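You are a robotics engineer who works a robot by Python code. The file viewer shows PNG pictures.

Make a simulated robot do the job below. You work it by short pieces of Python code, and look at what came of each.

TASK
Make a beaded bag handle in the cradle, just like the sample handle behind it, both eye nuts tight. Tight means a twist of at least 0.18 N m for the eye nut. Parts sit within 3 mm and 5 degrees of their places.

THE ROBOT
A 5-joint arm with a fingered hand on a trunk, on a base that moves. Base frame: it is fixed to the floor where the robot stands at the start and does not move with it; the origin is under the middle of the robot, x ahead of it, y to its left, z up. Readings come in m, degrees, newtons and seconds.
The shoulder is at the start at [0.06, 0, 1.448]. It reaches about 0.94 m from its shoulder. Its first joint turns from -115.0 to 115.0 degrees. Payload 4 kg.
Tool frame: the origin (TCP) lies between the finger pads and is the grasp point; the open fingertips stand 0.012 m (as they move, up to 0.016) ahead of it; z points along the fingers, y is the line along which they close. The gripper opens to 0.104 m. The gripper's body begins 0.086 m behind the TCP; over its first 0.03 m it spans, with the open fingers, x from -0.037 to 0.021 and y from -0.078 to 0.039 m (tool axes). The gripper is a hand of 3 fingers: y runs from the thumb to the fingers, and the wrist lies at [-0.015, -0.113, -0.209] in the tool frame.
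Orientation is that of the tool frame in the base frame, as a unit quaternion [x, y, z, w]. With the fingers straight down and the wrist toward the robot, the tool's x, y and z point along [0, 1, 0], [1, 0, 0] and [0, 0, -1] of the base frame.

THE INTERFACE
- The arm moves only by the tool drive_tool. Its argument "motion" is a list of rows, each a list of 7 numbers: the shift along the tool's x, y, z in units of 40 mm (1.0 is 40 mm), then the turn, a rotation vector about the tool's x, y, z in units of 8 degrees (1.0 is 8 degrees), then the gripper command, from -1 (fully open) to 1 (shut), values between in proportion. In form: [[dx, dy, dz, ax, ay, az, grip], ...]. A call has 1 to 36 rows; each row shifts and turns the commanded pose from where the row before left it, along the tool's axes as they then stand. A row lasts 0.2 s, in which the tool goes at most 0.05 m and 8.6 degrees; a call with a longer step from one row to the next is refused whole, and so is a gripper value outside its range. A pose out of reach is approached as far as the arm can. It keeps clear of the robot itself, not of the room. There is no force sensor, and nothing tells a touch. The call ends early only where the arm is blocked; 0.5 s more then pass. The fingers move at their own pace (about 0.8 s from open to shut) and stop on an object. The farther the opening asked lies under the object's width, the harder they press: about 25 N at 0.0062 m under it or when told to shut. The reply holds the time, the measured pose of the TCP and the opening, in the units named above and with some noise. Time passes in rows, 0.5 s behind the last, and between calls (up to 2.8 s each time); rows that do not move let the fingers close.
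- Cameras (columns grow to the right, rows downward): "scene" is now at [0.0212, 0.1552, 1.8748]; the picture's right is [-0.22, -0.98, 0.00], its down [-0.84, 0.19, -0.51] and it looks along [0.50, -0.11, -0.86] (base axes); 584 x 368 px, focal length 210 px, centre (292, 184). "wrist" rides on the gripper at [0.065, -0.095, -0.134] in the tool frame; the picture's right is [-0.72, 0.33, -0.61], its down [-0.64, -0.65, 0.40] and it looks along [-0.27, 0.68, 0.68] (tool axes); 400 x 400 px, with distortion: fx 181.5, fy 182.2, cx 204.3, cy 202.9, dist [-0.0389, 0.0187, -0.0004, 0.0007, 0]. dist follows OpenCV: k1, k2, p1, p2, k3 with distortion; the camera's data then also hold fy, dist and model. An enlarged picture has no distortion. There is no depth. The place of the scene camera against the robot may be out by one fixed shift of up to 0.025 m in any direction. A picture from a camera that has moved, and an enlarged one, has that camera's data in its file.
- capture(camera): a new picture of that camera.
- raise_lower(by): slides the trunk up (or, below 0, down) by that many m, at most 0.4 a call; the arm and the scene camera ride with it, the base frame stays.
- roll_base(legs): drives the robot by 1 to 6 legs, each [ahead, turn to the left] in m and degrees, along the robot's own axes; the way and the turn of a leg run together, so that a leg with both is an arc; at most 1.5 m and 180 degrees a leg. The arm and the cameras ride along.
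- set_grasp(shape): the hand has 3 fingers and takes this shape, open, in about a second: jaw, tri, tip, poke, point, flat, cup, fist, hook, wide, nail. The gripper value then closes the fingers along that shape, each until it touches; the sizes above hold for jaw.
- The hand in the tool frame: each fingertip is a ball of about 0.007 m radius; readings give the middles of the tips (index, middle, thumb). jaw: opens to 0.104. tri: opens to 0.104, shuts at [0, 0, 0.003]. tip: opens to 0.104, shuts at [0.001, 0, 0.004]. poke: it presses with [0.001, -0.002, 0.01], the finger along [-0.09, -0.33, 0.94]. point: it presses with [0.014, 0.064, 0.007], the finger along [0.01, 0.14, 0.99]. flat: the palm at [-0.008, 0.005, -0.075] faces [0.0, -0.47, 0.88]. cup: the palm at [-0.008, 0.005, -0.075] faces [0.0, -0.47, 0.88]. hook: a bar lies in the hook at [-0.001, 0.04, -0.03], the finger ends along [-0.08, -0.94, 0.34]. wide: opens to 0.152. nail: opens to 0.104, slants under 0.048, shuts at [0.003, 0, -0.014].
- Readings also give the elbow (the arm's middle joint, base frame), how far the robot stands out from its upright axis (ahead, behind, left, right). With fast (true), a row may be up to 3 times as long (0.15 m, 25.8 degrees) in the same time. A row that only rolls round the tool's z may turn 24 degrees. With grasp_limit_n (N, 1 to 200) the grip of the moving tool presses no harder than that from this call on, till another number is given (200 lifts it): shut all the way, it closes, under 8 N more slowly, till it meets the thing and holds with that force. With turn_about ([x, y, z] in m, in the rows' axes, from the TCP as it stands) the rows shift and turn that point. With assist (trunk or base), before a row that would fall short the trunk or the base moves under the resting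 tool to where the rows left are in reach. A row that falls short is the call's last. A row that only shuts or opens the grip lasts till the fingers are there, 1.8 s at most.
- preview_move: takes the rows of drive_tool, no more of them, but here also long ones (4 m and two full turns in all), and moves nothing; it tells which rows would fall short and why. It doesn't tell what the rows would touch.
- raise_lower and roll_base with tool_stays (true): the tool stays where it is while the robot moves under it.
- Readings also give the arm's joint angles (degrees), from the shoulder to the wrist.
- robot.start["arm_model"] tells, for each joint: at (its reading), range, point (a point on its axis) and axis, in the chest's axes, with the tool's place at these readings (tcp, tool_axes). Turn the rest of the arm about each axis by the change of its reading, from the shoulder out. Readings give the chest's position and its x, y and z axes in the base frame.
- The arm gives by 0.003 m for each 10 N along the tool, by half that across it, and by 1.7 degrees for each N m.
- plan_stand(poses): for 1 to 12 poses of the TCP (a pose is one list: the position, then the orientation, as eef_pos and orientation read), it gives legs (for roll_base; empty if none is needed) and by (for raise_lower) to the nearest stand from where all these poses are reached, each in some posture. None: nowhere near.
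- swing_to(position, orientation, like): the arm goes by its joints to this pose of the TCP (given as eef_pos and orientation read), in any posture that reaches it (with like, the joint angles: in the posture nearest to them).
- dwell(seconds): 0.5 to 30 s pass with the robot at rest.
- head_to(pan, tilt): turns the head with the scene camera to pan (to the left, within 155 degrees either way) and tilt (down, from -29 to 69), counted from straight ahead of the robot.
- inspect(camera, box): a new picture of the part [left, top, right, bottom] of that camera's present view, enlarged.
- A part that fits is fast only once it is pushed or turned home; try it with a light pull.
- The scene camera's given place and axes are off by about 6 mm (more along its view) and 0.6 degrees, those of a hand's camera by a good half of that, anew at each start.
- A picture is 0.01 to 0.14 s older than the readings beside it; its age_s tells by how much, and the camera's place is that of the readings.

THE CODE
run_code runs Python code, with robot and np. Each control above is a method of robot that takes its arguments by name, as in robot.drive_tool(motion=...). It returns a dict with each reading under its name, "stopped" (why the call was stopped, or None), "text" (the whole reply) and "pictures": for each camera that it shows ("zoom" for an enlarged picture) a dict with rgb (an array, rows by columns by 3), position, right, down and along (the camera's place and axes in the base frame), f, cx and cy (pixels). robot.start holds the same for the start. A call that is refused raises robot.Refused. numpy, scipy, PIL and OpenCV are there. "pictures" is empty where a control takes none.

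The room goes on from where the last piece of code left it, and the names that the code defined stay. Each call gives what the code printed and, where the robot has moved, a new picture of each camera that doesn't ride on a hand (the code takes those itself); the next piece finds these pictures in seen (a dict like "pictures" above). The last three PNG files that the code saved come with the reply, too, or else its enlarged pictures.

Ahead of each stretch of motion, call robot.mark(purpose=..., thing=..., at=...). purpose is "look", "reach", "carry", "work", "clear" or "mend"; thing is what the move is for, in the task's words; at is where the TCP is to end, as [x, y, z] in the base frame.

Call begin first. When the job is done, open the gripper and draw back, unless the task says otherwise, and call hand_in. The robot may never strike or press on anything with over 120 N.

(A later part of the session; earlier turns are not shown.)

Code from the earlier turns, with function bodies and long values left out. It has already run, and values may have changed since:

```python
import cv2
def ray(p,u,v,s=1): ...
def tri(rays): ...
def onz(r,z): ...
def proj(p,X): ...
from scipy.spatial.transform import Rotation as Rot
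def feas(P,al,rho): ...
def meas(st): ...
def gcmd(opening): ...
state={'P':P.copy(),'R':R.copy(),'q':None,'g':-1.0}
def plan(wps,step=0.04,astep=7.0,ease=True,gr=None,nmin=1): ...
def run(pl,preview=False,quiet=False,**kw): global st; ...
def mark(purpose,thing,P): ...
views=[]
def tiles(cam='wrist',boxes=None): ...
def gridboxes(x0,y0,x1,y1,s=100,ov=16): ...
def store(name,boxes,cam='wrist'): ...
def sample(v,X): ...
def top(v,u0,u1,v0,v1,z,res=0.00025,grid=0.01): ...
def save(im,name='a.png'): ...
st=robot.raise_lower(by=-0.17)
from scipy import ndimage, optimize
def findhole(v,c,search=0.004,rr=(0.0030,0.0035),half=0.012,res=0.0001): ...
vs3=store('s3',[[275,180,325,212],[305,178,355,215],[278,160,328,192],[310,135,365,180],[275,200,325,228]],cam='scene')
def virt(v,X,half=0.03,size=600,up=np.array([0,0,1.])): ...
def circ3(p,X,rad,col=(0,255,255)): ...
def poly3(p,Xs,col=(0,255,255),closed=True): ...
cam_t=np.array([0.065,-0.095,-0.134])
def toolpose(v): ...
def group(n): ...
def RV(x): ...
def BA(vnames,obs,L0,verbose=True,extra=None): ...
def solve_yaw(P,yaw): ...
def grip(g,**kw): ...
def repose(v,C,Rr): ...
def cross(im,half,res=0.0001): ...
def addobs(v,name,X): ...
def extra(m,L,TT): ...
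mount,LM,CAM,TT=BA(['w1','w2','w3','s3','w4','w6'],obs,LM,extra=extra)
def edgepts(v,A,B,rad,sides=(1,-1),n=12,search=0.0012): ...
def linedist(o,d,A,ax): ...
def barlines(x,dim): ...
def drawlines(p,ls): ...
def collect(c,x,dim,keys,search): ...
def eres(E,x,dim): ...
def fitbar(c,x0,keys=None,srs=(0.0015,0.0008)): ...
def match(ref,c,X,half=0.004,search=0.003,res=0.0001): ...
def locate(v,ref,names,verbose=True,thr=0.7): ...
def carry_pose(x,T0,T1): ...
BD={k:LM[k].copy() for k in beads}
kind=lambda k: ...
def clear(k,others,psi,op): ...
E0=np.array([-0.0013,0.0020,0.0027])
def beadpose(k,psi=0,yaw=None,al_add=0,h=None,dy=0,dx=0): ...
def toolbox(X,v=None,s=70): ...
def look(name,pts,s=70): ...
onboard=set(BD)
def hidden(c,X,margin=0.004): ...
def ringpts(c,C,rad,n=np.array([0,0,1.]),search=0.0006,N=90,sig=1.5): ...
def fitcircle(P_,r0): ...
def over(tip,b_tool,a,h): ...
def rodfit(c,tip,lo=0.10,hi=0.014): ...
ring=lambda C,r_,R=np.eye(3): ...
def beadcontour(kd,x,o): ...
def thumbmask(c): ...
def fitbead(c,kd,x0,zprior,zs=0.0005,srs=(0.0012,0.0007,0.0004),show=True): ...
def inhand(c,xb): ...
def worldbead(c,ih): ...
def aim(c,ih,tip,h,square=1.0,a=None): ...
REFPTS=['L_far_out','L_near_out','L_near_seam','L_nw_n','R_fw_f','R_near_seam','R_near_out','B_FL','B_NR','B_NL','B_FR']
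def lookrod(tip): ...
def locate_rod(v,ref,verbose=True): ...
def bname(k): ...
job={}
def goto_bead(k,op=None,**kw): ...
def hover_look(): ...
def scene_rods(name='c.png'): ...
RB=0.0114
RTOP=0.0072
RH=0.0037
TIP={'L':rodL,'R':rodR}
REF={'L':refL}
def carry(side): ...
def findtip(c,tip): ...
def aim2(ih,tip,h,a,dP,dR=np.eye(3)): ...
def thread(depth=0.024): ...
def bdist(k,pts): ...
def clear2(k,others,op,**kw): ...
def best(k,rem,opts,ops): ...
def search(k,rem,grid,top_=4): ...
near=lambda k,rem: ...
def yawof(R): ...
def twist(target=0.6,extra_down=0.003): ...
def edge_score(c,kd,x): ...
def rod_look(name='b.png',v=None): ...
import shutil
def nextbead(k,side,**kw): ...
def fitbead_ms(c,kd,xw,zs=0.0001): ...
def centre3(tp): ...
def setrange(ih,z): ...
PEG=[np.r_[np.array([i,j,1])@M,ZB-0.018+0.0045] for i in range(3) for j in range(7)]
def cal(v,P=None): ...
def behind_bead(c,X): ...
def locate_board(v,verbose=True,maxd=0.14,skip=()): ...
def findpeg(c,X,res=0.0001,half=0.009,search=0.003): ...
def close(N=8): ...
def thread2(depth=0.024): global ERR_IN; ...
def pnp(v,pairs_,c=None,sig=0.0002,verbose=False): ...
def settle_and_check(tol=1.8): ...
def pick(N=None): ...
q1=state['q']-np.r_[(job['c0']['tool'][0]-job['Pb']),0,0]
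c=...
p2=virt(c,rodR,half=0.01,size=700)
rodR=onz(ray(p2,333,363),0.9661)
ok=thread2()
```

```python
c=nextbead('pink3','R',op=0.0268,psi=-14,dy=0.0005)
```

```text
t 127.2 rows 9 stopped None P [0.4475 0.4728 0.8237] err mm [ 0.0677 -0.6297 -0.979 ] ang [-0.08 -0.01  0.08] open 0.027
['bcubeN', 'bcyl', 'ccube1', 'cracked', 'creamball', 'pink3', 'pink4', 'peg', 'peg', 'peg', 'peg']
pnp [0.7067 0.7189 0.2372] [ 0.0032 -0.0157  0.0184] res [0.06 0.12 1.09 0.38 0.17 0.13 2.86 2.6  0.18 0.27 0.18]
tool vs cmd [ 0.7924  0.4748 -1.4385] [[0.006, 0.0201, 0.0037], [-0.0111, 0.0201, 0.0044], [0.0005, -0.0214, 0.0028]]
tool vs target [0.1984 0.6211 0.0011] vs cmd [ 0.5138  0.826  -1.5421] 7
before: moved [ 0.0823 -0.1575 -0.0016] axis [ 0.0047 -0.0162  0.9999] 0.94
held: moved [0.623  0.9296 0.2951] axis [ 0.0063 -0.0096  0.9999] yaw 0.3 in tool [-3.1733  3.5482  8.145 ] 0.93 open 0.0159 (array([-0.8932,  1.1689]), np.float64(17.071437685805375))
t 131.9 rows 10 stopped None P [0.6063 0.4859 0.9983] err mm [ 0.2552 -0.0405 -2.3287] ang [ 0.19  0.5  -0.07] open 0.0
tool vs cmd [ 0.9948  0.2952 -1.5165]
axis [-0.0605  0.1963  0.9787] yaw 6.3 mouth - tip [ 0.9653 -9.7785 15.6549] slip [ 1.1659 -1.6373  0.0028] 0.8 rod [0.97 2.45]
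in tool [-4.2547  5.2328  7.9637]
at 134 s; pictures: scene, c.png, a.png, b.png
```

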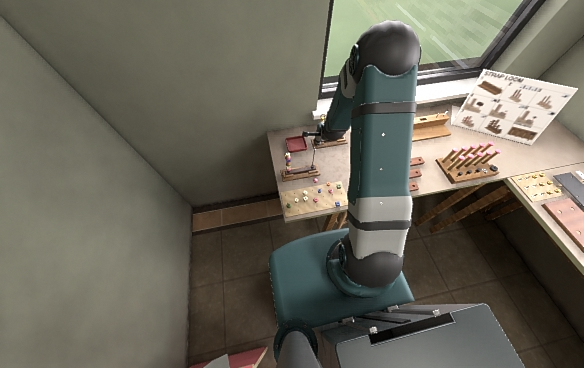

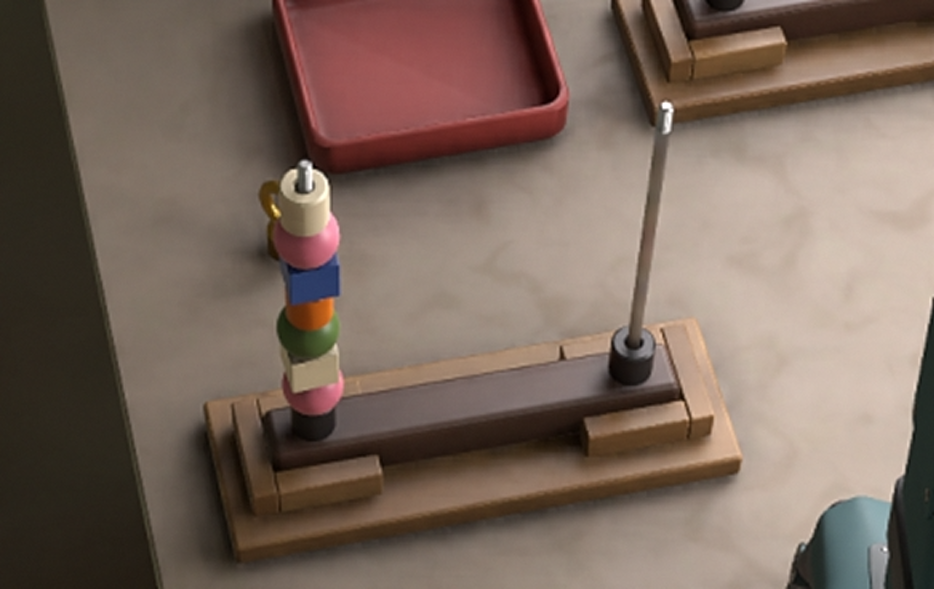

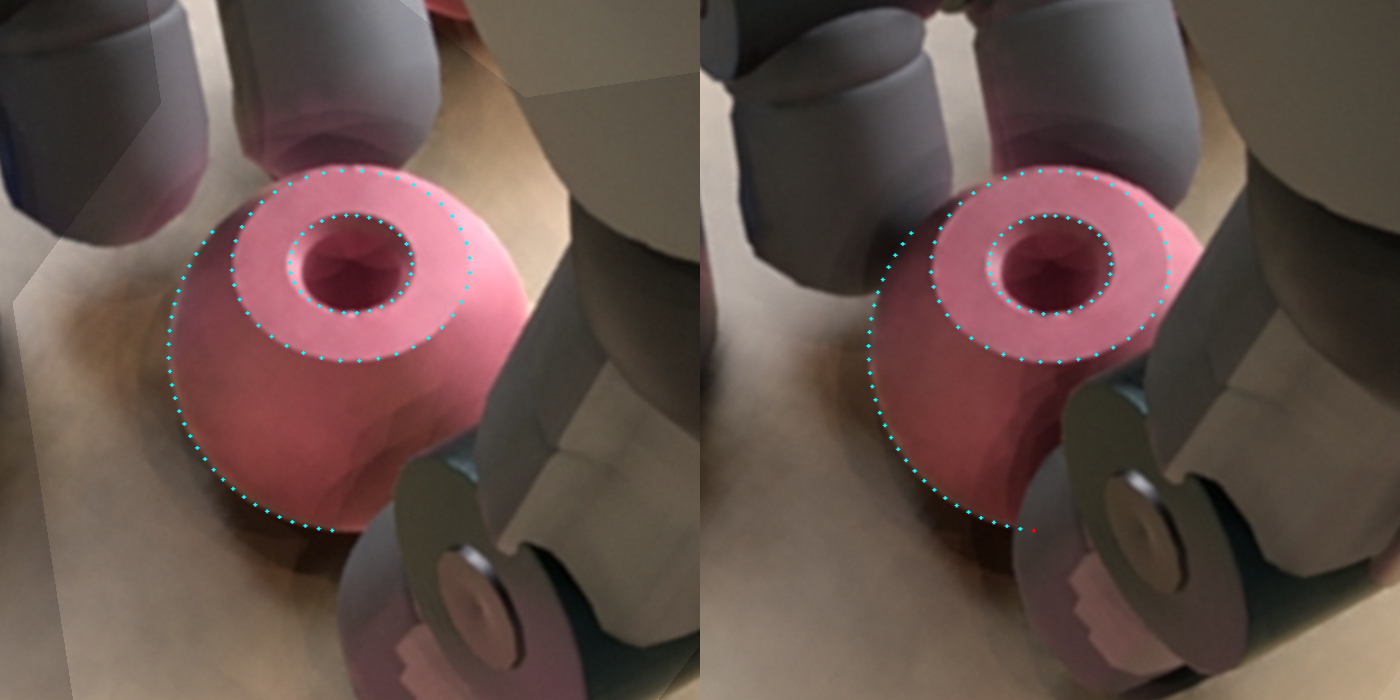

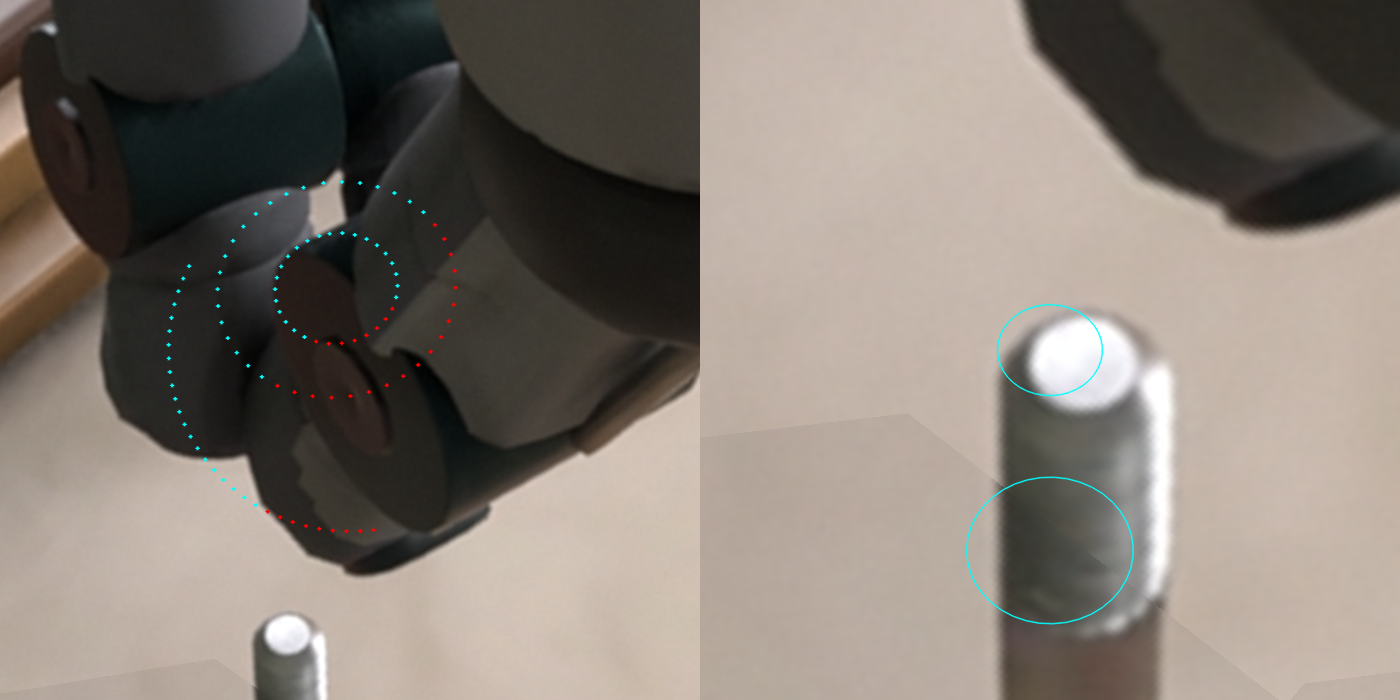

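```python
print(st['text'])
z=robot.inspect(camera='scene',box=[272,160,362,226])['pictures']['zoom']; save(cv2.resize(z['rgb'],None,fx=2.2,fy=2.2,interpolation=cv2.INTER_CUBIC),'a.png')
vd=store('drop',gridboxes(0,200,260,400,s=80)); cd=locate_rod(vd,REF['R'])
save(top(cd,0.44,0.68,0.34,0.68,0.79,res=0.00025),'b.png'); save(cv2.resize(vd['base']['rgb'],(900,900),interpolation=cv2.INTER_CUBIC),'c.png')
```

```text
t: 131.9
eef_pos: [0.768, 0.1177, 0.9983]
orientation: [0.941, 0.328, 0.077, -0.028]
opening: 0.0
shape: jaw
fingertips: [[0.0059, 0.0056, 0.0049], [-0.0111, 0.0032, 0.0043], [-0.0004, -0.0059, 0.0027]]
joint angles: [10.0, 39.2, 0.0, 118.3, 0.0, -15.5, 15.4]
elbow: [0.5266, 0.2863, 1.5172]
joints allow a turn about the tool's z of: [0.0, 0.0]
trunk travel left (down, up): [-0.791, 0.199]
robot x, y, heading: [0.2873, 0.4693, -29.1]
stands out: [0.63, 0.286, 0.326, 0.326]
chest position: [0.2876, 0.4671, 1.2767]
chest axes: [[0.8716, -0.4903, 0.0], [0.4903, 0.8716, 0.0], [0.0, 0.0, 1.0]]
head pan, tilt: [-12.5, 59.3]
pnp [0.7095 0.4177 0.5303] [-0.0014 -0.0283  0.0462] res [0.14 0.07 0.33 0.13 0.09 0.18 0.02 0.2 ]
at 134 s; pictures: a.png, b.png, c.png
```

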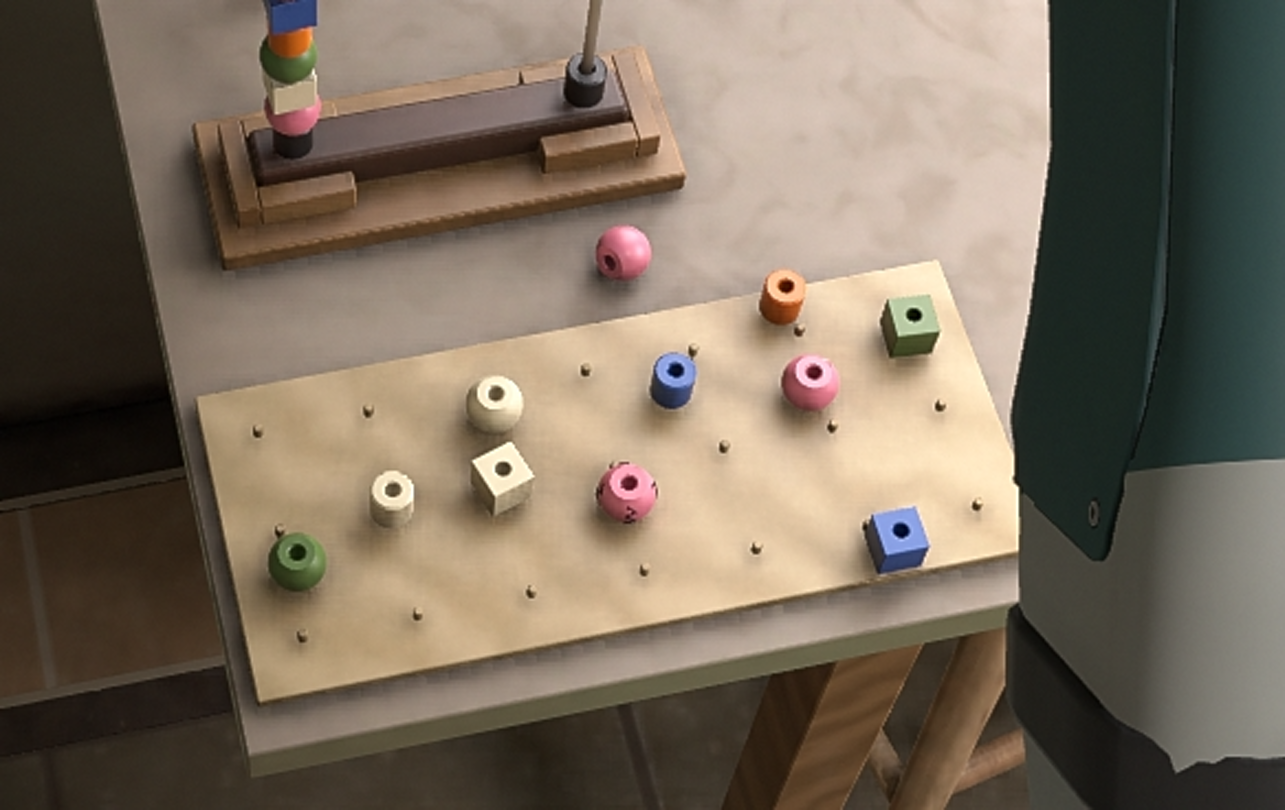

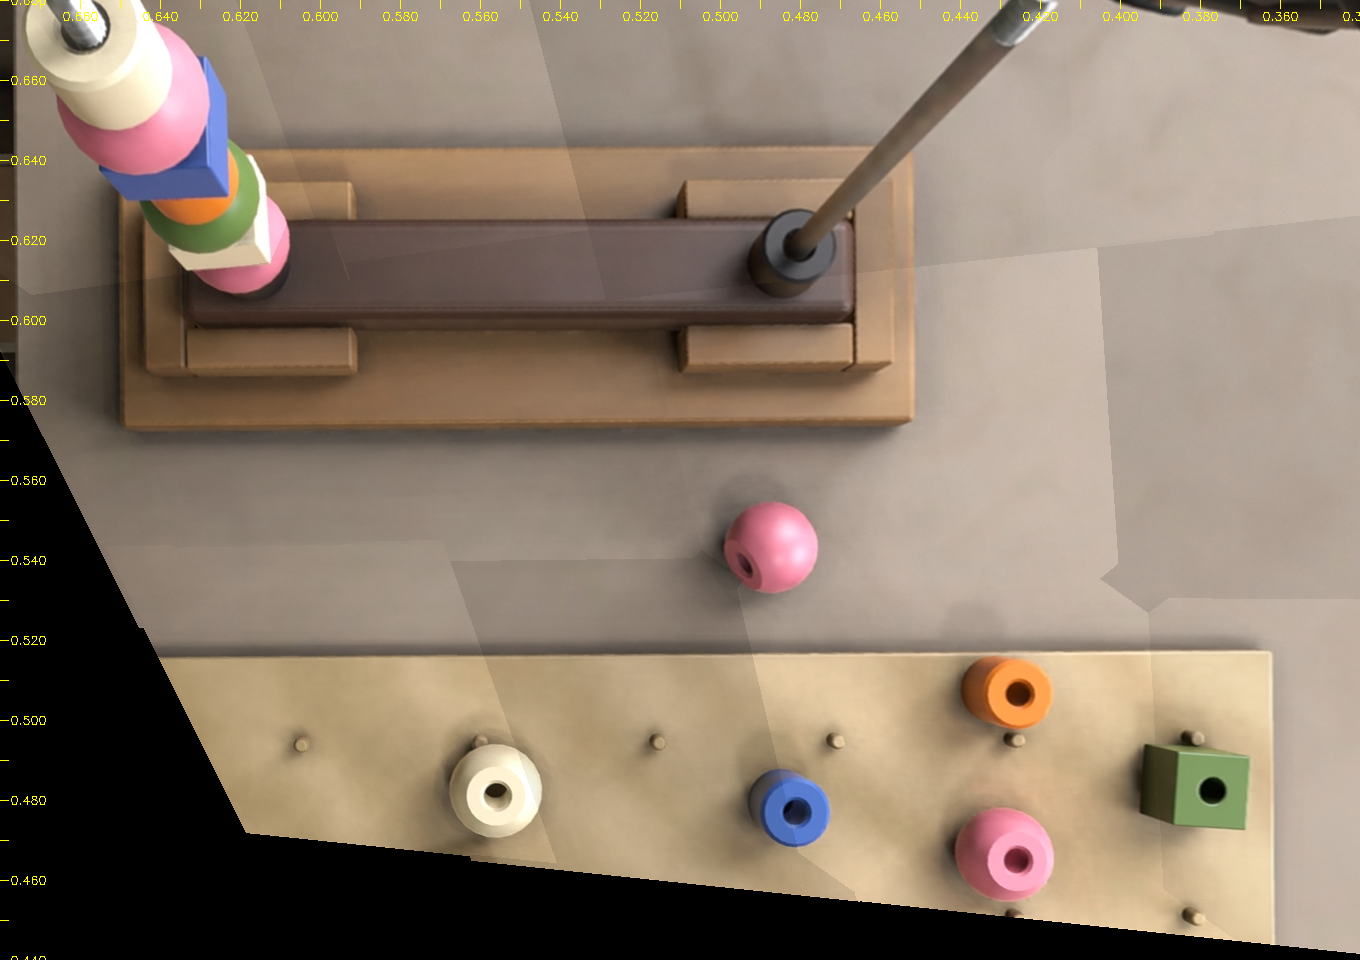

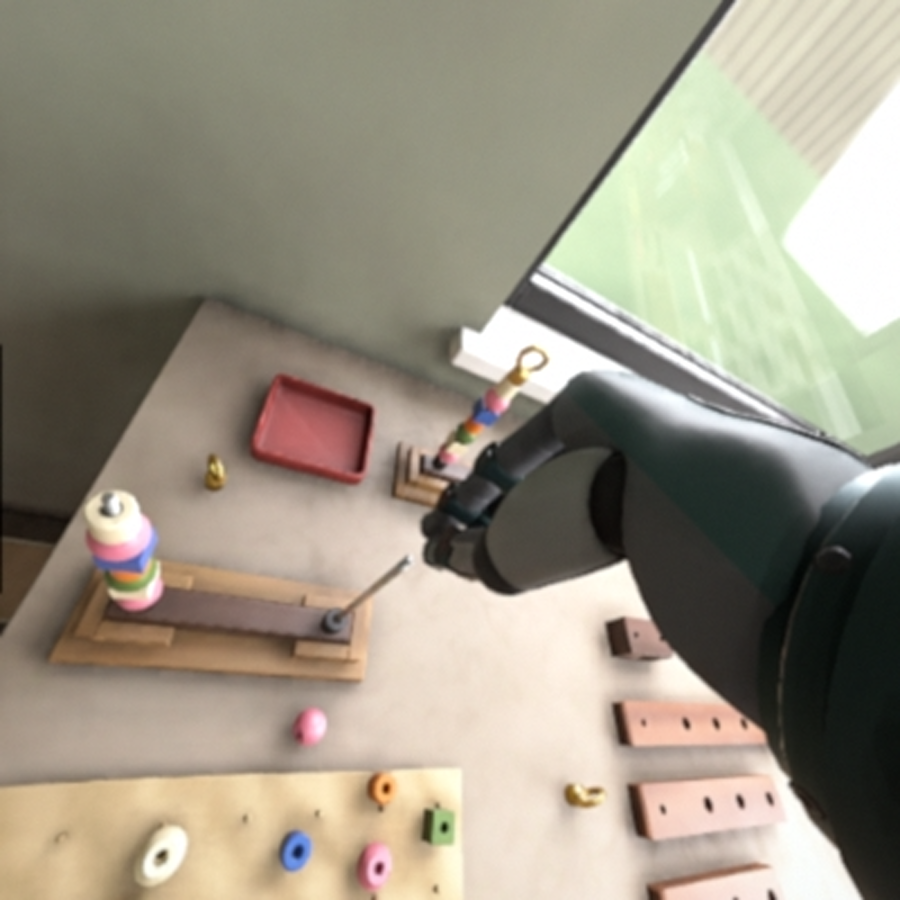

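```python
sv=store('sdrop',[[305,172,329,190]],cam='scene'); views.pop()
cs3=repose(sv,CAM['s3'][0]+(sv['base']['position']-vs3['base']['position']),CAM['s3'][1]); print(sv['base']['position']-vs3['base']['position'])
C0=np.array([0.5432,0.4872,0.7896]); n0=np.array([-0.52,0.75,0.41]); n0/=np.linalg.norm(n0)
vd['tiles']+=tiles('wrist',[toolbox(C0,vd['base'],67)]); cd=locate_rod(vd,REF['R'],verbose=False)
ims=[]
for c_ in (cd,cs3):
    p=virt(c_,C0,half=0.016,size=640,up=np.array([1.,0,0])); circ3(p,C0,0.0114)
    Rn=Rot.align_vectors([n0],[[0,0,1.]])[0].as_matrix(); poly3(p,ring(C0+n0*0.009,0.0072,Rn)); poly3(p,ring(C0+n0*0.009,0.0037,Rn)); ims.append(p)
save(np.hstack([p['rgb'] for p in ims]),'a.png')
```

```text
[ 0.      0.0001 -0.0001]
at 134 s; pictures: a.png
```

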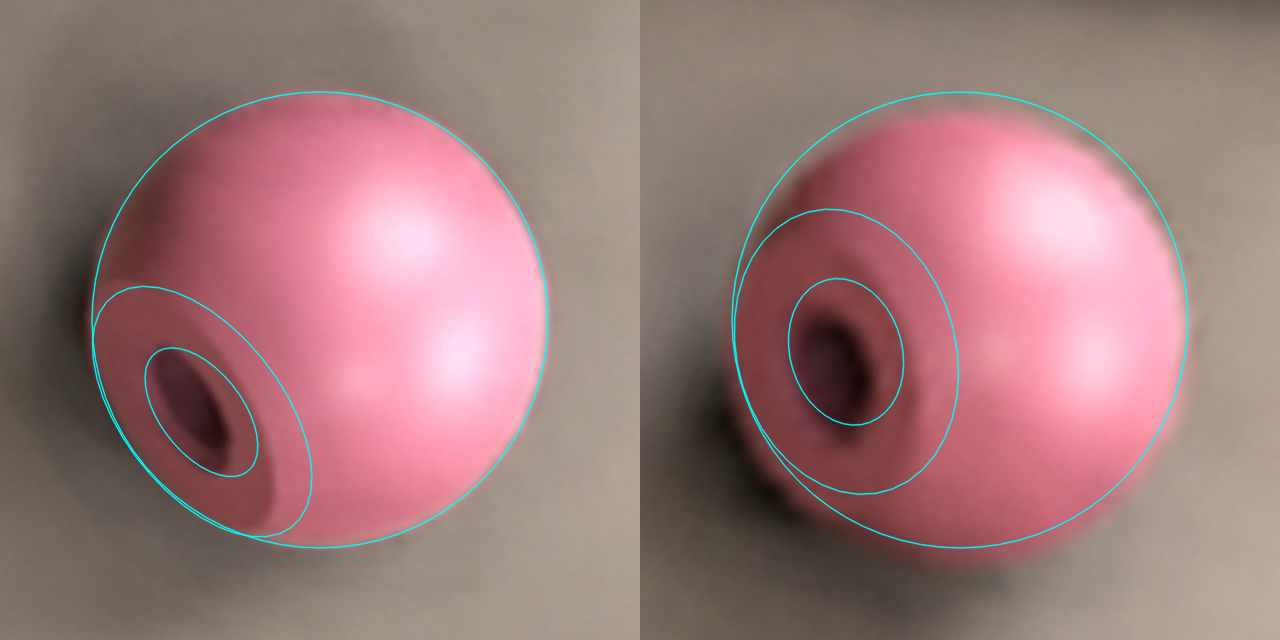

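```python
C0,e_=tri([ray(ims[0],319,319),ray(ims[1],318,338)]); print(C0,e_)
C0=onz(ray(ims[0],319,319),0.7883)
def hres(x):
    n=np.array([np.sin(x[0])*np.cos(x[1]),np.sin(x[0])*np.sin(x[1]),np.cos(x[0])])
    return np.r_[proj(ims[0],C0+0.009*n)[0]-proj(ims[0],C0)[0]-[-141,92],(proj(ims[1],C0+0.009*n)[0]-proj(ims[1],C0)[0]-[-133,40])*0.6]
s=optimize.least_squares(hres,[1.2,2.1]); x=s.x; n0=np.array([np.sin(x[0])*np.cos(x[1]),np.sin(x[0])*np.sin(x[1]),np.cos(x[0])]); print(C0,np.degrees(x),n0,s.fun)
ZT=0.7769
res=[]
for al in range(15,65,5):
    for rho in range(-70,-20,5):
        R=feas(C0,al,rho); nt=R.T@n0
        tips=np.array([[0.0085,0.019,0],[-0.0085,0.019,0],[0.0023,-0.021,0]])+[0,0,-0.001]
        zt_=(C0+tips@R.T)[:,2]-ZT-np.array([.0067,.0067,.0077])
        a=optimize.fsolve(lambda a:(feas(rodR,*a)@nt)[:2],[37,40]); Rr=feas(rodR,*a)
        camz=(C0+R@(cam_t-[-0.003,0.003,0.007]))
        if abs(nt[1])<0.25 and zt_.min()>-0.001: print(al,rho,'n in tool',nt.round(2),'tip clear',(zt_*1000).round(1),'rod',a.round(1),'cam',camz.round(3))
```

```text
[0.5433 0.4868 0.7876] [np.float64(1.3688126364213274e-05), np.float64(1.3688126364148546e-05)]
[0.5433 0.487  0.7883] [ 76.6488 121.3976] [-0.5069  0.8305  0.2309] [ 2.1719 -1.8601 -1.628   2.0029]
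30 -35 n in tool [ 0.86 -0.21 -0.46] tip clear [-0.5  4.4  8.1] rod [60.  82.8] cam [0.436 0.559 0.92 ]
35 -40 n in tool [ 0.82 -0.14 -0.56] tip clear [-0.2  6.1  6.8] rod [58.  74.7] cam [0.42  0.557 0.907]
35 -35 n in tool [ 0.83 -0.2  -0.51] tip clear [0.6 6.2 6.4] rod [57.8 80.1] cam [0.425 0.561 0.91 ]
40 -45 n in tool [ 0.76 -0.07 -0.64] tip clear [-0.1  7.6  5.6] rod [56.3 66.3] cam [0.406 0.554 0.892]
40 -40 n in tool [ 0.79 -0.13 -0.6 ] tip clear [0.8 7.8 5.1] rod [56.  71.7] cam [0.41  0.558 0.895]
40 -35 n in tool [ 0.81 -0.19 -0.56] tip clear [1.7 8.  4.6] rod [55.8 77.1] cam [0.415 0.562 0.898]
45 -50 n in tool [ 0.69  0.   -0.72] tip clear [-0.3  9.   4.6] rod [54.8 57.8] cam [0.393 0.55  0.876]
45 -45 n in tool [ 0.73 -0.05 -0.68] tip clear [0.8 9.3 4. ] rod [54.6 63.1] cam [0.397 0.555 0.879]
45 -40 n in tool [ 0.76 -0.11 -0.65] tip clear [1.9 9.6 3.4] rod [54.3 68.4] cam [0.402 0.559 0.882]
45 -35 n in tool [ 0.78 -0.17 -0.61] tip clear [2.9 9.8 2.9] rod [54.1 73.8] cam [0.406 0.563 0.886]
45 -30 n in tool [ 0.79 -0.23 -0.56] tip clear [3.8 9.8 2.5] rod [53.8 79.1] cam [0.411 0.566 0.89 ]
50 -55 n in tool [ 0.61  0.07 -0.79] tip clear [-0.5 10.1  3.8] rod [53.7 49. ] cam [0.383 0.546 0.859]
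50 -50 n in tool [ 0.65  0.02 -0.76] tip clear [ 0.6 10.6  3. ] rod [53.4 54.3] cam [0.386 0.551 0.862]
50 -45 n in tool [ 0.69 -0.04 -0.72] tip clear [ 1.8 11.   2.3] rod [53.2 59.6] cam [0.39  0.556 0.865]
50 -40 n in tool [ 0.72 -0.09 -0.69] tip clear [ 2.9 11.3  1.7] rod [52.9 64.9] cam [0.394 0.56  0.869]
50 -35 n in tool [ 0.75 -0.15 -0.65] tip clear [ 4.  11.5  1.2] rod [52.6 70.2] cam [0.398 0.564 0.873]
50 -30 n in tool [ 0.77 -0.21 -0.61] tip clear [ 5.1 11.6  0.7] rod [52.3 75.5] cam [0.402 0.567 0.877]
55 -60 n in tool [ 0.51  0.12 -0.85] tip clear [-1.  11.1  3.2] rod [52.9 40.1] cam [0.375 0.541 0.841]
55 -55 n in tool [ 0.57  0.08 -0.82] tip clear [ 0.3 11.7  2.3] rod [52.6 45.4] cam [0.378 0.546 0.844]
55 -50 n in tool [ 0.61  0.03 -0.79] tip clear [ 1.6 12.2  1.4] rod [52.4 50.6] cam [0.381 0.552 0.848]
55 -45 n in tool [ 0.65 -0.02 -0.76] tip clear [ 2.8 12.7  0.7] rod [52.1 55.9] cam [0.384 0.556 0.851]
55 -40 n in tool [ 0.69 -0.07 -0.72] tip clear [ 4. 13.  0.] rod [51.8 61.1] cam [0.388 0.561 0.855]
55 -35 n in tool [ 0.72 -0.13 -0.69] tip clear [ 5.2 13.2 -0.5] rod [51.4 66.4] cam [0.391 0.564 0.859]
60 -60 n in tool [ 0.47  0.14 -0.87] tip clear [-0.2 12.6  1.7] rod [52.2 36.3] cam [0.371 0.541 0.826]
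60 -55 n in tool [ 0.52  0.1  -0.85] tip clear [ 1.2 13.2  0.8] rod [51.9 41.5] cam [0.373 0.547 0.829]
60 -50 n in tool [ 0.57  0.06 -0.82] tip clear [ 2.5 13.8 -0.1] rod [51.6 46.7] cam [0.376 0.552 0.833]
60 -45 n in tool [ 0.61  0.01 -0.79] tip clear [ 3.8 14.2 -0.9] rod [51.3 52. ] cam [0.379 0.557 0.836]
at 134 s; pictures: none, as the robot has not moved
```

```python
def handspheres(op,two=True):
    S_=[]; y=op/2+0.007
    for x in ((0.0063,-0.0107) if two else (0.001,)):
        t=np.array([x,y,0.0037]); S_+=[('f',t,.0067),('f',t+[0,.0045,-.006],.0067),('f',t+[0,.009,-.012],.0085),('f',t+[0,.012,-.024],.008),('f',t+[0,.013,-.036],.0095),('f',np.array([x,0.5*(y+0.013)+0.015,-0.055]),.0095)]
    t=np.array([0,-y,0.003]); S_+=[('t',t,.0077),('t',t+[0,-.006,-.006],.0077),('t',t+[0.003,-.0125,-.012],.0085),('t',t+[-0.003,-.0125,-.012],.0085),('t',t+[0,-.014,-.028],.0095),('t',np.array([-.003,-0.5*(y+0.014)-0.02,-.045]),.013)]
    S_+=[('h',np.array(p_),r_) for p_,r_ in(([-.004,-.038,-.068],.019),([-.006,.018,-.082],.024),([-.008,-.02,-.1],.03),([-.008,-.05,-.11],.03),([-.012,-.05,-.135],.04),([-.015,-.085,-.17],.045),([-.015,-.113,-.209],.055))]
    S_+=[('cam',np.array([.068,-.099,-.141]),.021),('cam',np.array([.045,-.095,-.16]),.014)]
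    return S_
def boxd(p,lo,hi):
    e=np.maximum(lo-p,p-hi); return np.linalg.norm(np.maximum(e,0),axis=1)+np.minimum(e.max(1),0)
def cyld(p,c_,r_,ztop):
    e=np.c_[np.linalg.norm(p[:,:2]-c_[:2],axis=1)-r_,p[:,2]-ztop]; return np.linalg.norm(np.maximum(e,0),axis=1)+np.minimum(e.max(1),0)
stack={'L':0.954,'R':0.828}; nuton={}
def obstacles(p):
    o={'table':p[:,2]-ZT,'board':boxd(p,np.array([.382,.358,.7]),np.array([.516,.672,.7827])),'plate':boxd(p,np.array([.5755,.451,.7]),np.array([.644,.650,.788])),'cradle':boxd(p,np.array([.587,.46,.7]),np.array([.632,.641,.81])),
       'tray':boxd(p,np.array([.745,.465,.7]),np.array([.86,.59,.797])),'sample':boxd(p,np.array([.745,.24,.7]),np.array([.82,.44,.81]))}
    for s_ in 'LR':
        o['rod'+s_]=cyld(p,TIP[s_],0.0025,0.9661); o['stack'+s_]=np.minimum(cyld(p,TIP[s_],0.0125,min(stack[s_],0.932)),cyld(p,TIP[s_],0.0084,stack[s_]))
        if s_ in nuton: o['nut'+s_]=cyld(p,TIP[s_],0.015,1.0)
    for v_ in (0.403,0.279): o['sample%.2f'%v_]=cyld(p,np.array([0.782,v_]),0.016,1.0)
    for j in onboard: o[j]=bdist(j,p)
    o['peg']=np.min([cyld(p,X,0.0017,X[2]) for X in PEG],axis=0)
    return o
def clearance(Pv,R,op,skip=(),two=True):
    S_=handspheres(op,two); p=Pv+(np.array([s[1] for s in S_])+E0)@R.T; r_=np.array([s[2] for s in S_]); out=[]
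    for k_,d in obstacles(p).items():
        if k_ in skip: continue
        i=(d-r_).argmin(); out.append((round(float((d-r_)[i])*1000,1),k_,S_[i][0]))
    return sorted(out)
def errv(R,P):  # expected calibrated-tool position minus command
    return np.array([0.0001,-0.0001,-0.0019])+(feas(P,37,0)-R)@E0
def pathclear(pl,op,skip=(),two=True):
    best_={}
    for q,g in pl:
        R=feas(q[:3],q[3],q[4])
        for d,k_,part in clearance(q[:3]+errv(R,q[:3]),R,op,skip,two):
            if k_ not in best_ or d<best_[k_][0]: best_[k_]=(d,k_,part)
    return sorted(best_.values())[:5]
for a in ([55,-52],[52,-50],[50,-48]):
    R=feas(C0,*a); Pv=C0-R@(np.array([-0.002,0.0008,0.0047])+E0); print(a,(R.T@n0).round(2),clearance(Pv,R,0.028)[:5])
ab=np.array([53.,-50.]); R=feas(C0,*ab); Pb=C0-R@(np.array([-0.002,0.0008,0.0047])+E0); R=feas(Pb,*ab); Pb=C0-R@(np.array([-0.002,0.0008,0.0047])+E0)
Ph=Pb-errv(R,Pb)+[0,0,0.02]
pl=plan([[0.56,0.488,0.992,41,0],[0.538,0.49,0.91,49,-32],[*Ph,*ab]],step=0.04,gr=gcmd(0.029))
print(Ph,len(pl),pathclear(pl,0.029)); print(run(pl,preview=True))
```

```text
[55, -52] [ 0.59  0.05 -0.8 ] [(0.9, 'board', 't'), (1.3, 'table', 'f'), (5.7, 'bcyl', 't'), (6.3, 'peg', 't'), (8.0, 'plate', 'f')]
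[52, -50] [ 0.64  0.02 -0.77] [(1.2, 'table', 'f'), (1.3, 'board', 't'), (7.2, 'plate', 'f'), (7.4, 'bcyl', 't'), (7.4, 'peg', 't')]
[50, -48] [ 0.67 -0.   -0.74] [(1.3, 'board', 't'), (1.3, 'table', 'f'), (6.6, 'plate', 'f'), (8.2, 'peg', 't'), (8.6, 'bcyl', 't')]
[0.5382 0.4919 0.8153] 12 [(15.8, 'bcyl', 't'), (16.7, 'cradle', 'f'), (18.0, 'board', 't'), (18.5, 'plate', 'f'), (20.0, 'rodR', 'f')]
every row is in reach
fingertips at the last pose, as now bent (base frame): [[0.716, 0.159, 0.807], [0.716, 0.147, 0.818], [0.708, 0.155, 0.811]]
at 134 s; pictures: scene
```

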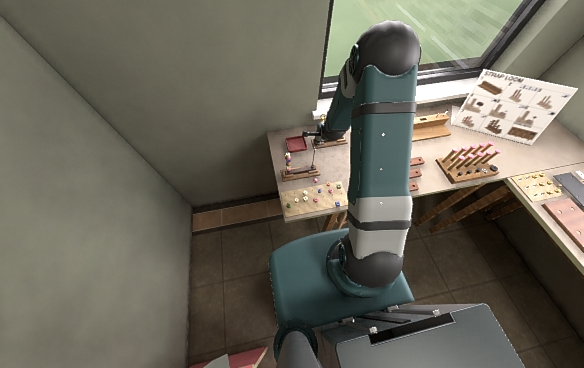

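```python
mark('mend','pink ball bead',Ph); run(pl)
v=look('m',[C0,meas(st)[0]]+[BD[j] for j in onboard]+[LM[j] for j in REFPTS]+[X for X in PEG if X[0]>0.44])
c=cal(v,P=0.5*(state['P']+errv(state['R'],state['P']))+0.5*(meas(st)[0]+errv(state['R'],state['P'])-[0,0,-0.0019]))
p=virt(c,C0+[0,0,0.008],half=0.05,size=900); circ3(p,C0,0.0114); Rn=Rot.align_vectors([n0],[[0,0,1.]])[0].as_matrix(); poly3(p,ring(C0+n0*0.009,0.0072,Rn)); save(p['rgb'],'a.png')
p=virt(c,C0,half=0.17,size=1200)
for j in onboard: poly3(p,ring(BD[j],0.0036))
for j in LM:
    if j[:2] in('L_','R_','B_','bo'): circ3(p,LM[j],0.0007)
for X in PEG: circ3(p,X,0.0015)
save(p['rgb'],'b.png')
```

```text
t 136.8 rows 12 stopped None P [0.5392 0.4926 0.8132] err mm [ 1.0377  0.7099 -2.1492] ang [-0.07  0.25 -0.11] open 0.0273
at 137 s; pictures: scene, a.png, b.png
```

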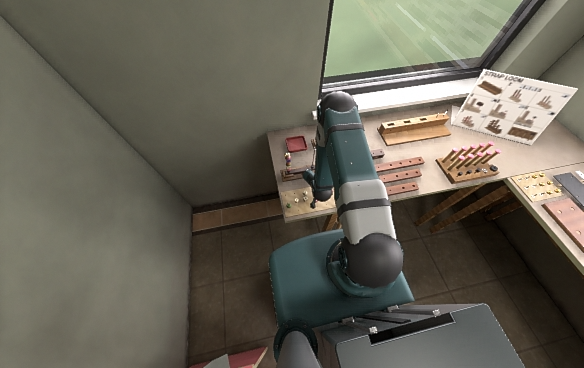

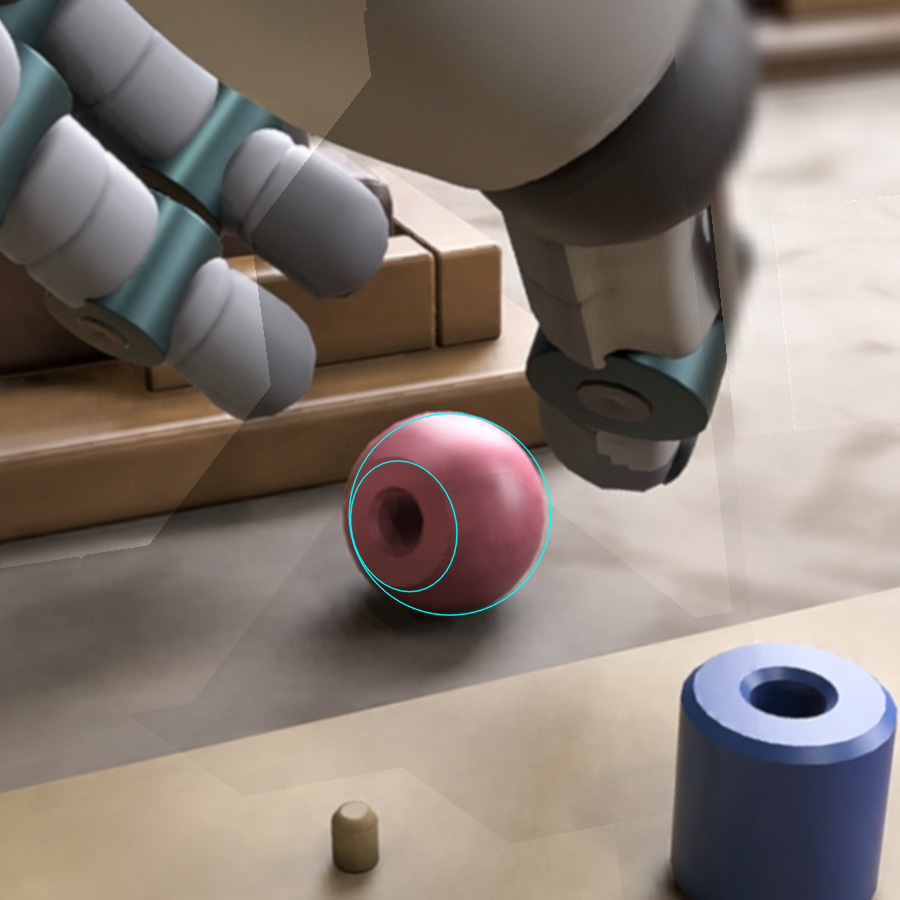

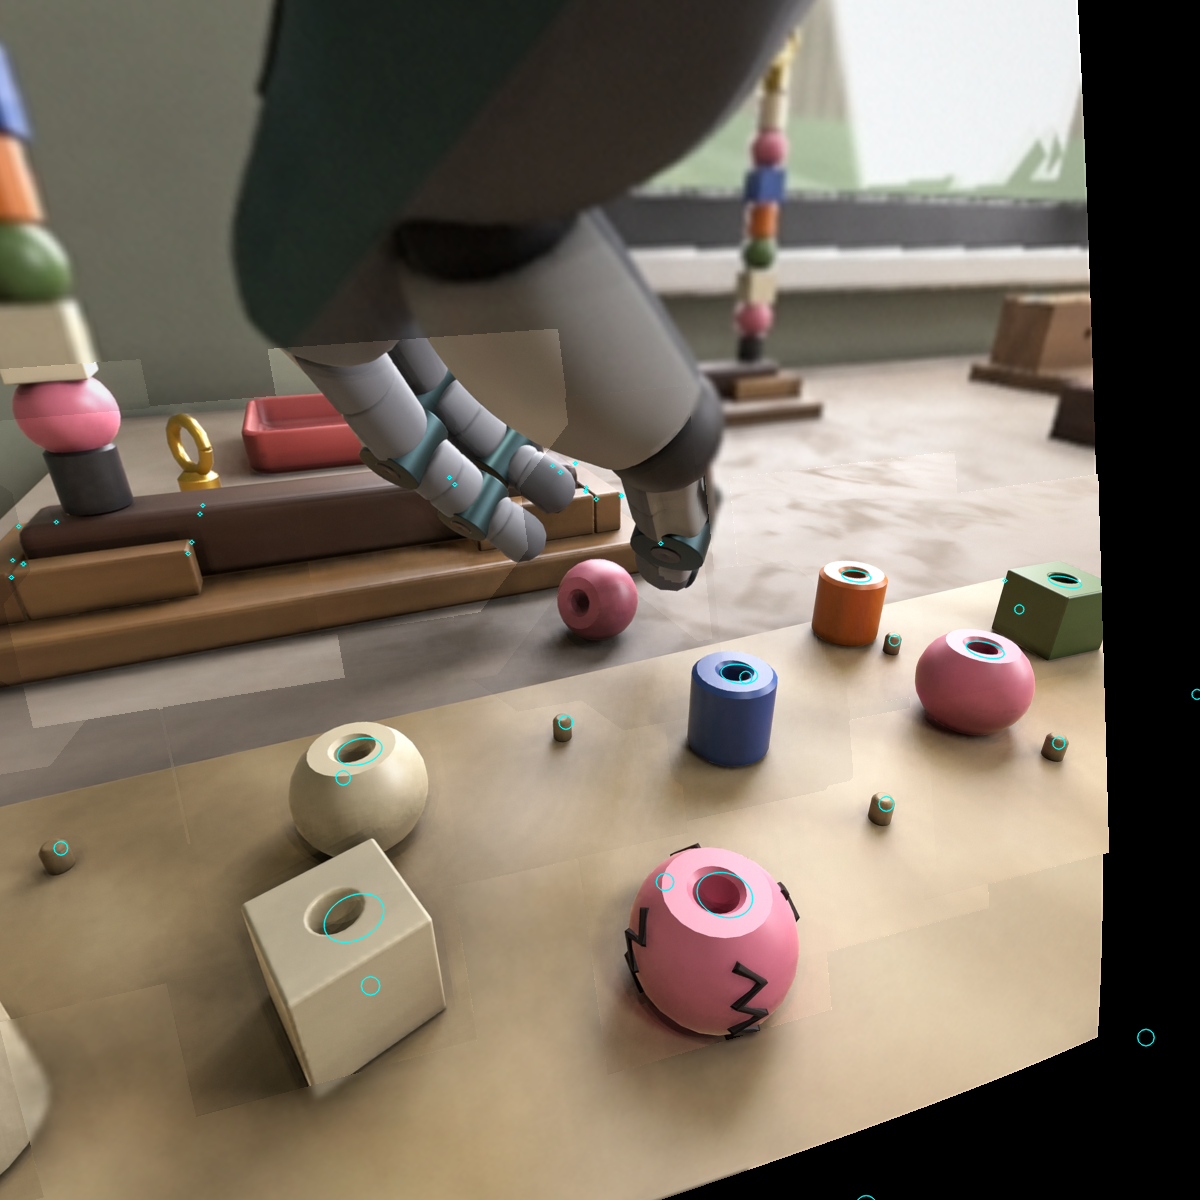

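```python
CAL=[]
def locate_any(v,c,holes,pegs=True,verbose=True):
    pr=[]
    intile=lambda X:any((lambda px:(px.min()>25 and px.max()<375))(proj(t,X)[0]) for t in v['tiles'])
    for j in holes:
        if hidden(c,BD[j]) or not intile(BD[j]): continue
        pr.append((BD[j],findhole(c,BD[j],search=0.003,rr=(0.0033,0.0037),half=0.009)[0]))
    if pegs:
        for X in PEG:
            if intile(X) and not hidden(c,X) and not behind_bead(c,X) and np.linalg.norm(X-c['base']['position'])<0.2:
                Y_=findpeg(c,X,half=0.016)
                if Y_ is not None: pr.append((X,Y_))
    w=pnp(v,pr,c,sig=0.00025,verbose=verbose); CAL.append((w['tool'],v['meas'],v['cmd'])); return w
c=locate_any(v,c,['bcyl','cracked','creamball','orF','pink4','gcube'])
err=c['tool'][0]-state['P']; print('tool vs cmd',err*1000,'expected',errv(state['R'],state['P'])*1000)
def ballcentre(c,C,rng=(-180,180)):
    n_=c['base']['position']-C; n_/=np.linalg.norm(n_); Pp,ok,g,an=ringpts(c,C,0.0114,n=n_,search=0.0015)
    e1=np.cross(n_,[0,1.,0]); e1/=np.linalg.norm(e1); e2=np.cross(n_,e1); xy=np.c_[(Pp-C)@e1,(Pp-C)@e2][ok]
    s=optimize.least_squares(lambda x:(np.linalg.norm(xy-x,axis=1)-0.0114)/0.0001,[0,0],loss='cauchy',x_scale=1e-4); return C+s.x[0]*e1+s.x[1]*e2
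Cs=ballcentre(c,C0); print((Cs-C0)*1000); C1=C0+0.8*(Cs-C0)
Pb=Pb+(C1-C0); Pg=Pb-err
mark('mend','pink ball bead',Pg); run(plan([[*Pg,*ab]],step=0.007))
v=look('m',[C0,meas(st)[0]]+[BD[j] for j in onboard]+[X for X in PEG if X[0]>0.44]); c=locate_any(v,cal(v,P=state['P']+err),['bcyl','cracked','creamball','orF','pink4','gcube'])
print('tool vs target',(c['tool'][0]-Pb)*1000,'ball',(ballcentre(c,C1)-C1)*1000)
p=virt(c,C1,half=0.035,size=900); circ3(p,C1,0.0114); save(p['rgb'],'a.png')
```

```text
pnp [ 0.0063 -1.0463 -1.0599] [ 0.0605 -0.0069 -0.0411] res [0.14 0.28 0.14 0.21 0.14 0.08 0.21 0.44 0.38 0.22]
tool vs cmd [-0.8239 -1.295  -4.5908] expected [-1.3119 -0.5595 -3.3591]
[-0.3516 -0.1729 -0.5239]
t 137.9 rows 4 stopped None P [0.5374 0.4924 0.7947] err mm [-0.0141 -0.1323 -1.4617] ang [ 0.14  0.19 -0.11] open 0.0271
pnp [-0.2952 -0.0558  0.8812] [ 0.02   -0.0144 -0.0433] res [0.08 0.13 0.08 0.21 0.14 0.28 0.12 0.31]
tool vs target [-0.326  -0.1517  0.8989] ball [-0.0713 -0.0029 -0.1666]
at 138 s; pictures: scene, a.png
```

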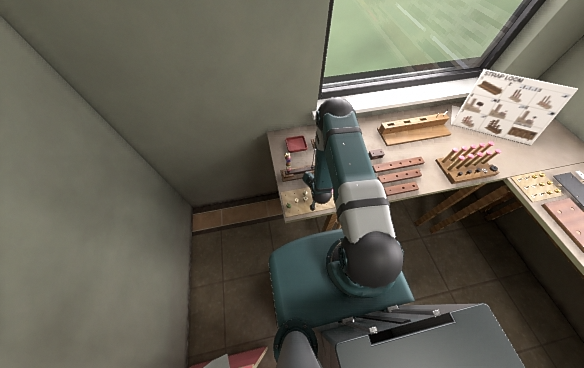

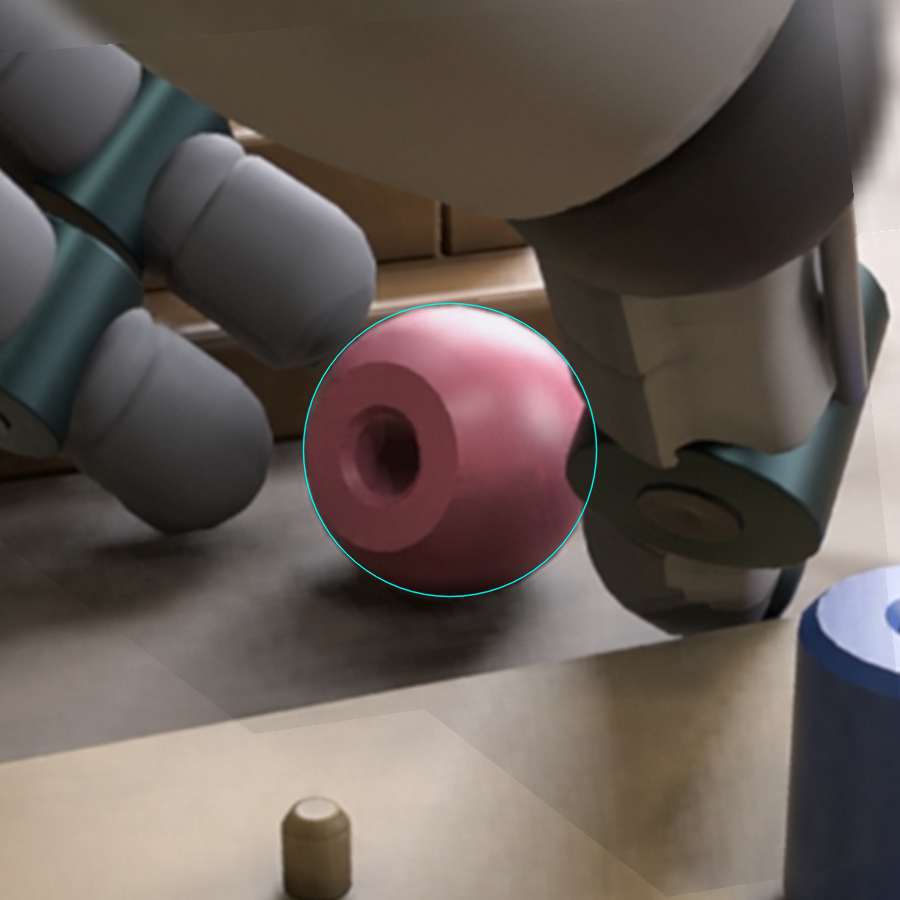

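```python
q1=state['q']+[0.0002,0,-0.0012,0,0]
GB=gcmd(0.0145)
mark('mend','pink ball bead',q1[:3]); run([(q1,state['g']),(q1,gcmd(0.0205)),(q1,GB)],grasp_limit_n=10); print(st['fingertips'],centre3(st['fingertips']))
Pprev=c['tool'][0]
v=look('m',[C0,meas(st)[0]]+[BD[j] for j in onboard]+[X for X in PEG if X[0]>0.44]); cg=locate_any(v,cal(v,P=Pprev+[0,0,-0.001]),['bcyl','cracked','creamball','orF','pink4','gcube'])
print('tool vs target',(cg['tool'][0]-Pb)*1000)
def ballfit(c,C,n,zdir,zval,zs=0.0002,srs=(0.0012,0.0007,0.0004)):
    """ball of any attitude: centre and axis from flat, hole and outline; range held by zdir.C=zval"""
    o=c['base']['position']; x=np.r_[C,0,0]; R0_=Rot.align_vectors([n],[[0,0,1.]])[0].as_matrix(); M=thumbmask(c)
    def cont(x):
        R=R0_@RV([x[3],x[4],0]); n=R[:,2]; an=np.linspace(0,2*np.pi,36,endpoint=False); d=np.c_[np.cos(an),np.sin(an),0*an]@R.T; t=np.cross(n,d); T=x[:3]+0.009*n
        w=(o-x[:3])/np.linalg.norm(o-x[:3]); e1=np.cross(w,[0,0.3,1.]); e1/=np.linalg.norm(e1); e2=np.cross(w,e1); ds=np.cos(an)[:,None]*e1+np.sin(an)[:,None]*e2
        return np.r_[T+RTOP*d,T+RH*d,x[:3]+RB*ds],np.r_[t,t,np.cross(w,ds)],np.r_[np.ones(36),np.full(36,.5),(np.abs(ds@n)<0.74)*1.],n
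    for sr in srs:
        pts,tan,w,n_=cont(x); d=pts-o; d/=np.linalg.norm(d,axis=1)[:,None]; vis=w>0
        for S_,r_ in M: vis&=np.linalg.norm(np.cross(S_-o,d),axis=1)>r_
        nn=np.cross(d,tan); nn/=np.linalg.norm(nn,axis=1)[:,None]; t=np.arange(-sr,sr+1e-9,0.00003)
        G=pts[:,None,None]+nn[:,None,None]*t[None,:,None,None]+tan[:,None,None]*np.array([-2e-4,0,2e-4])[None,None,:,None]
        col=np.log(sample(c,G.reshape(len(pts),-1,3)).reshape(len(pts),len(t),3,3).astype(float).mean(2)+15)
        g=np.linalg.norm(ndimage.gaussian_filter1d(col,3,axis=1,order=1),axis=2)*np.exp(-0.5*(t/sr)**2); i=g.argmax(1)
        ok=vis&(i>1)&(i<len(t)-2)&(g.max(1)>0.002); D=pts+nn*t[i][:,None]-o; D/=np.linalg.norm(D,axis=1)[:,None]
        def f(y):
            p2,t2,_,_=cont(y); n2=np.cross(D,t2); n2/=np.linalg.norm(n2,axis=1)[:,None]; return (w*((p2-o)*n2).sum(1))[ok]/0.00008
        x=optimize.least_squares(lambda y:np.r_[(lambda e:np.sign(e)*np.sqrt(np.log1p(e*e))*0.6)(f(y)),(y[:3]@zdir-zval)/zs],x,x_scale=np.r_[[1e-4]*3,0.01,0.01]).x
    p=virt(c,x[:3],half=0.022,size=700); pts,_,w,n_=cont(x)
    for X,k_ in zip(proj(p,pts),vis): cv2.circle(p['rgb'],(int(X[0]*16),int(X[1]*16)),22,(0,255,255) if k_ else (255,0,0),-1,cv2.LINE_AA,4)
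    return x[:3],n_,p,(np.abs(f(x))<2).mean()
Cq,nq,p0,ql=ballfit(c,C1,n0,np.array([1.,0,0]),C1[0]); print('before',(Cq-C1)*1000,nq,ql)
Cb_,nb,p,ql=ballfit(cg,Cq,nq,np.array([1.,0,0]),C1[0],zs=0.0005,srs=(0.002,0.0012,0.0007,0.0004)); print('held',(Cb_-C1)*1000,nb,ql,'in tool',cg['tool'][1].T@(Cb_-cg['tool'][0])*1000,cg['tool'][1].T@nb)
save(np.hstack([p0['rgb'],p['rgb']]),'a.png')
```

```text
t 139.4 rows 3 stopped None P [0.5368 0.4935 0.7922] err mm [-0.8641  0.9935 -2.7617] ang [0.11 0.24 0.04] open 0.0178
[[0.0056, 0.011, 0.0021], [-0.0108, 0.0131, 0.002], [0.0005, -0.0071, -0.0002]] (array([-3.6515,  3.8383]), np.float64(11.69960212463703))
pnp [ 0.0239  0.6768 -0.3548] [ 0.0535 -0.0087 -0.0364] res [0.03 0.15 0.07 0.27 0.17 0.39 0.27 0.2 ]
tool vs target [-0.3317  0.4855 -0.4899]
before [ 0.0186 -0.0154 -0.1581] [-0.4805  0.8394  0.2539] 0.8571428571428571
held [-0.0401 -1.6893  1.0393] [-0.5861  0.8093  0.04  ] 0.803921568627451 in tool [-5.8698  1.9143  7.3523] [ 0.7655 -0.0497 -0.6415]
at 139 s; pictures: scene, a.png
```

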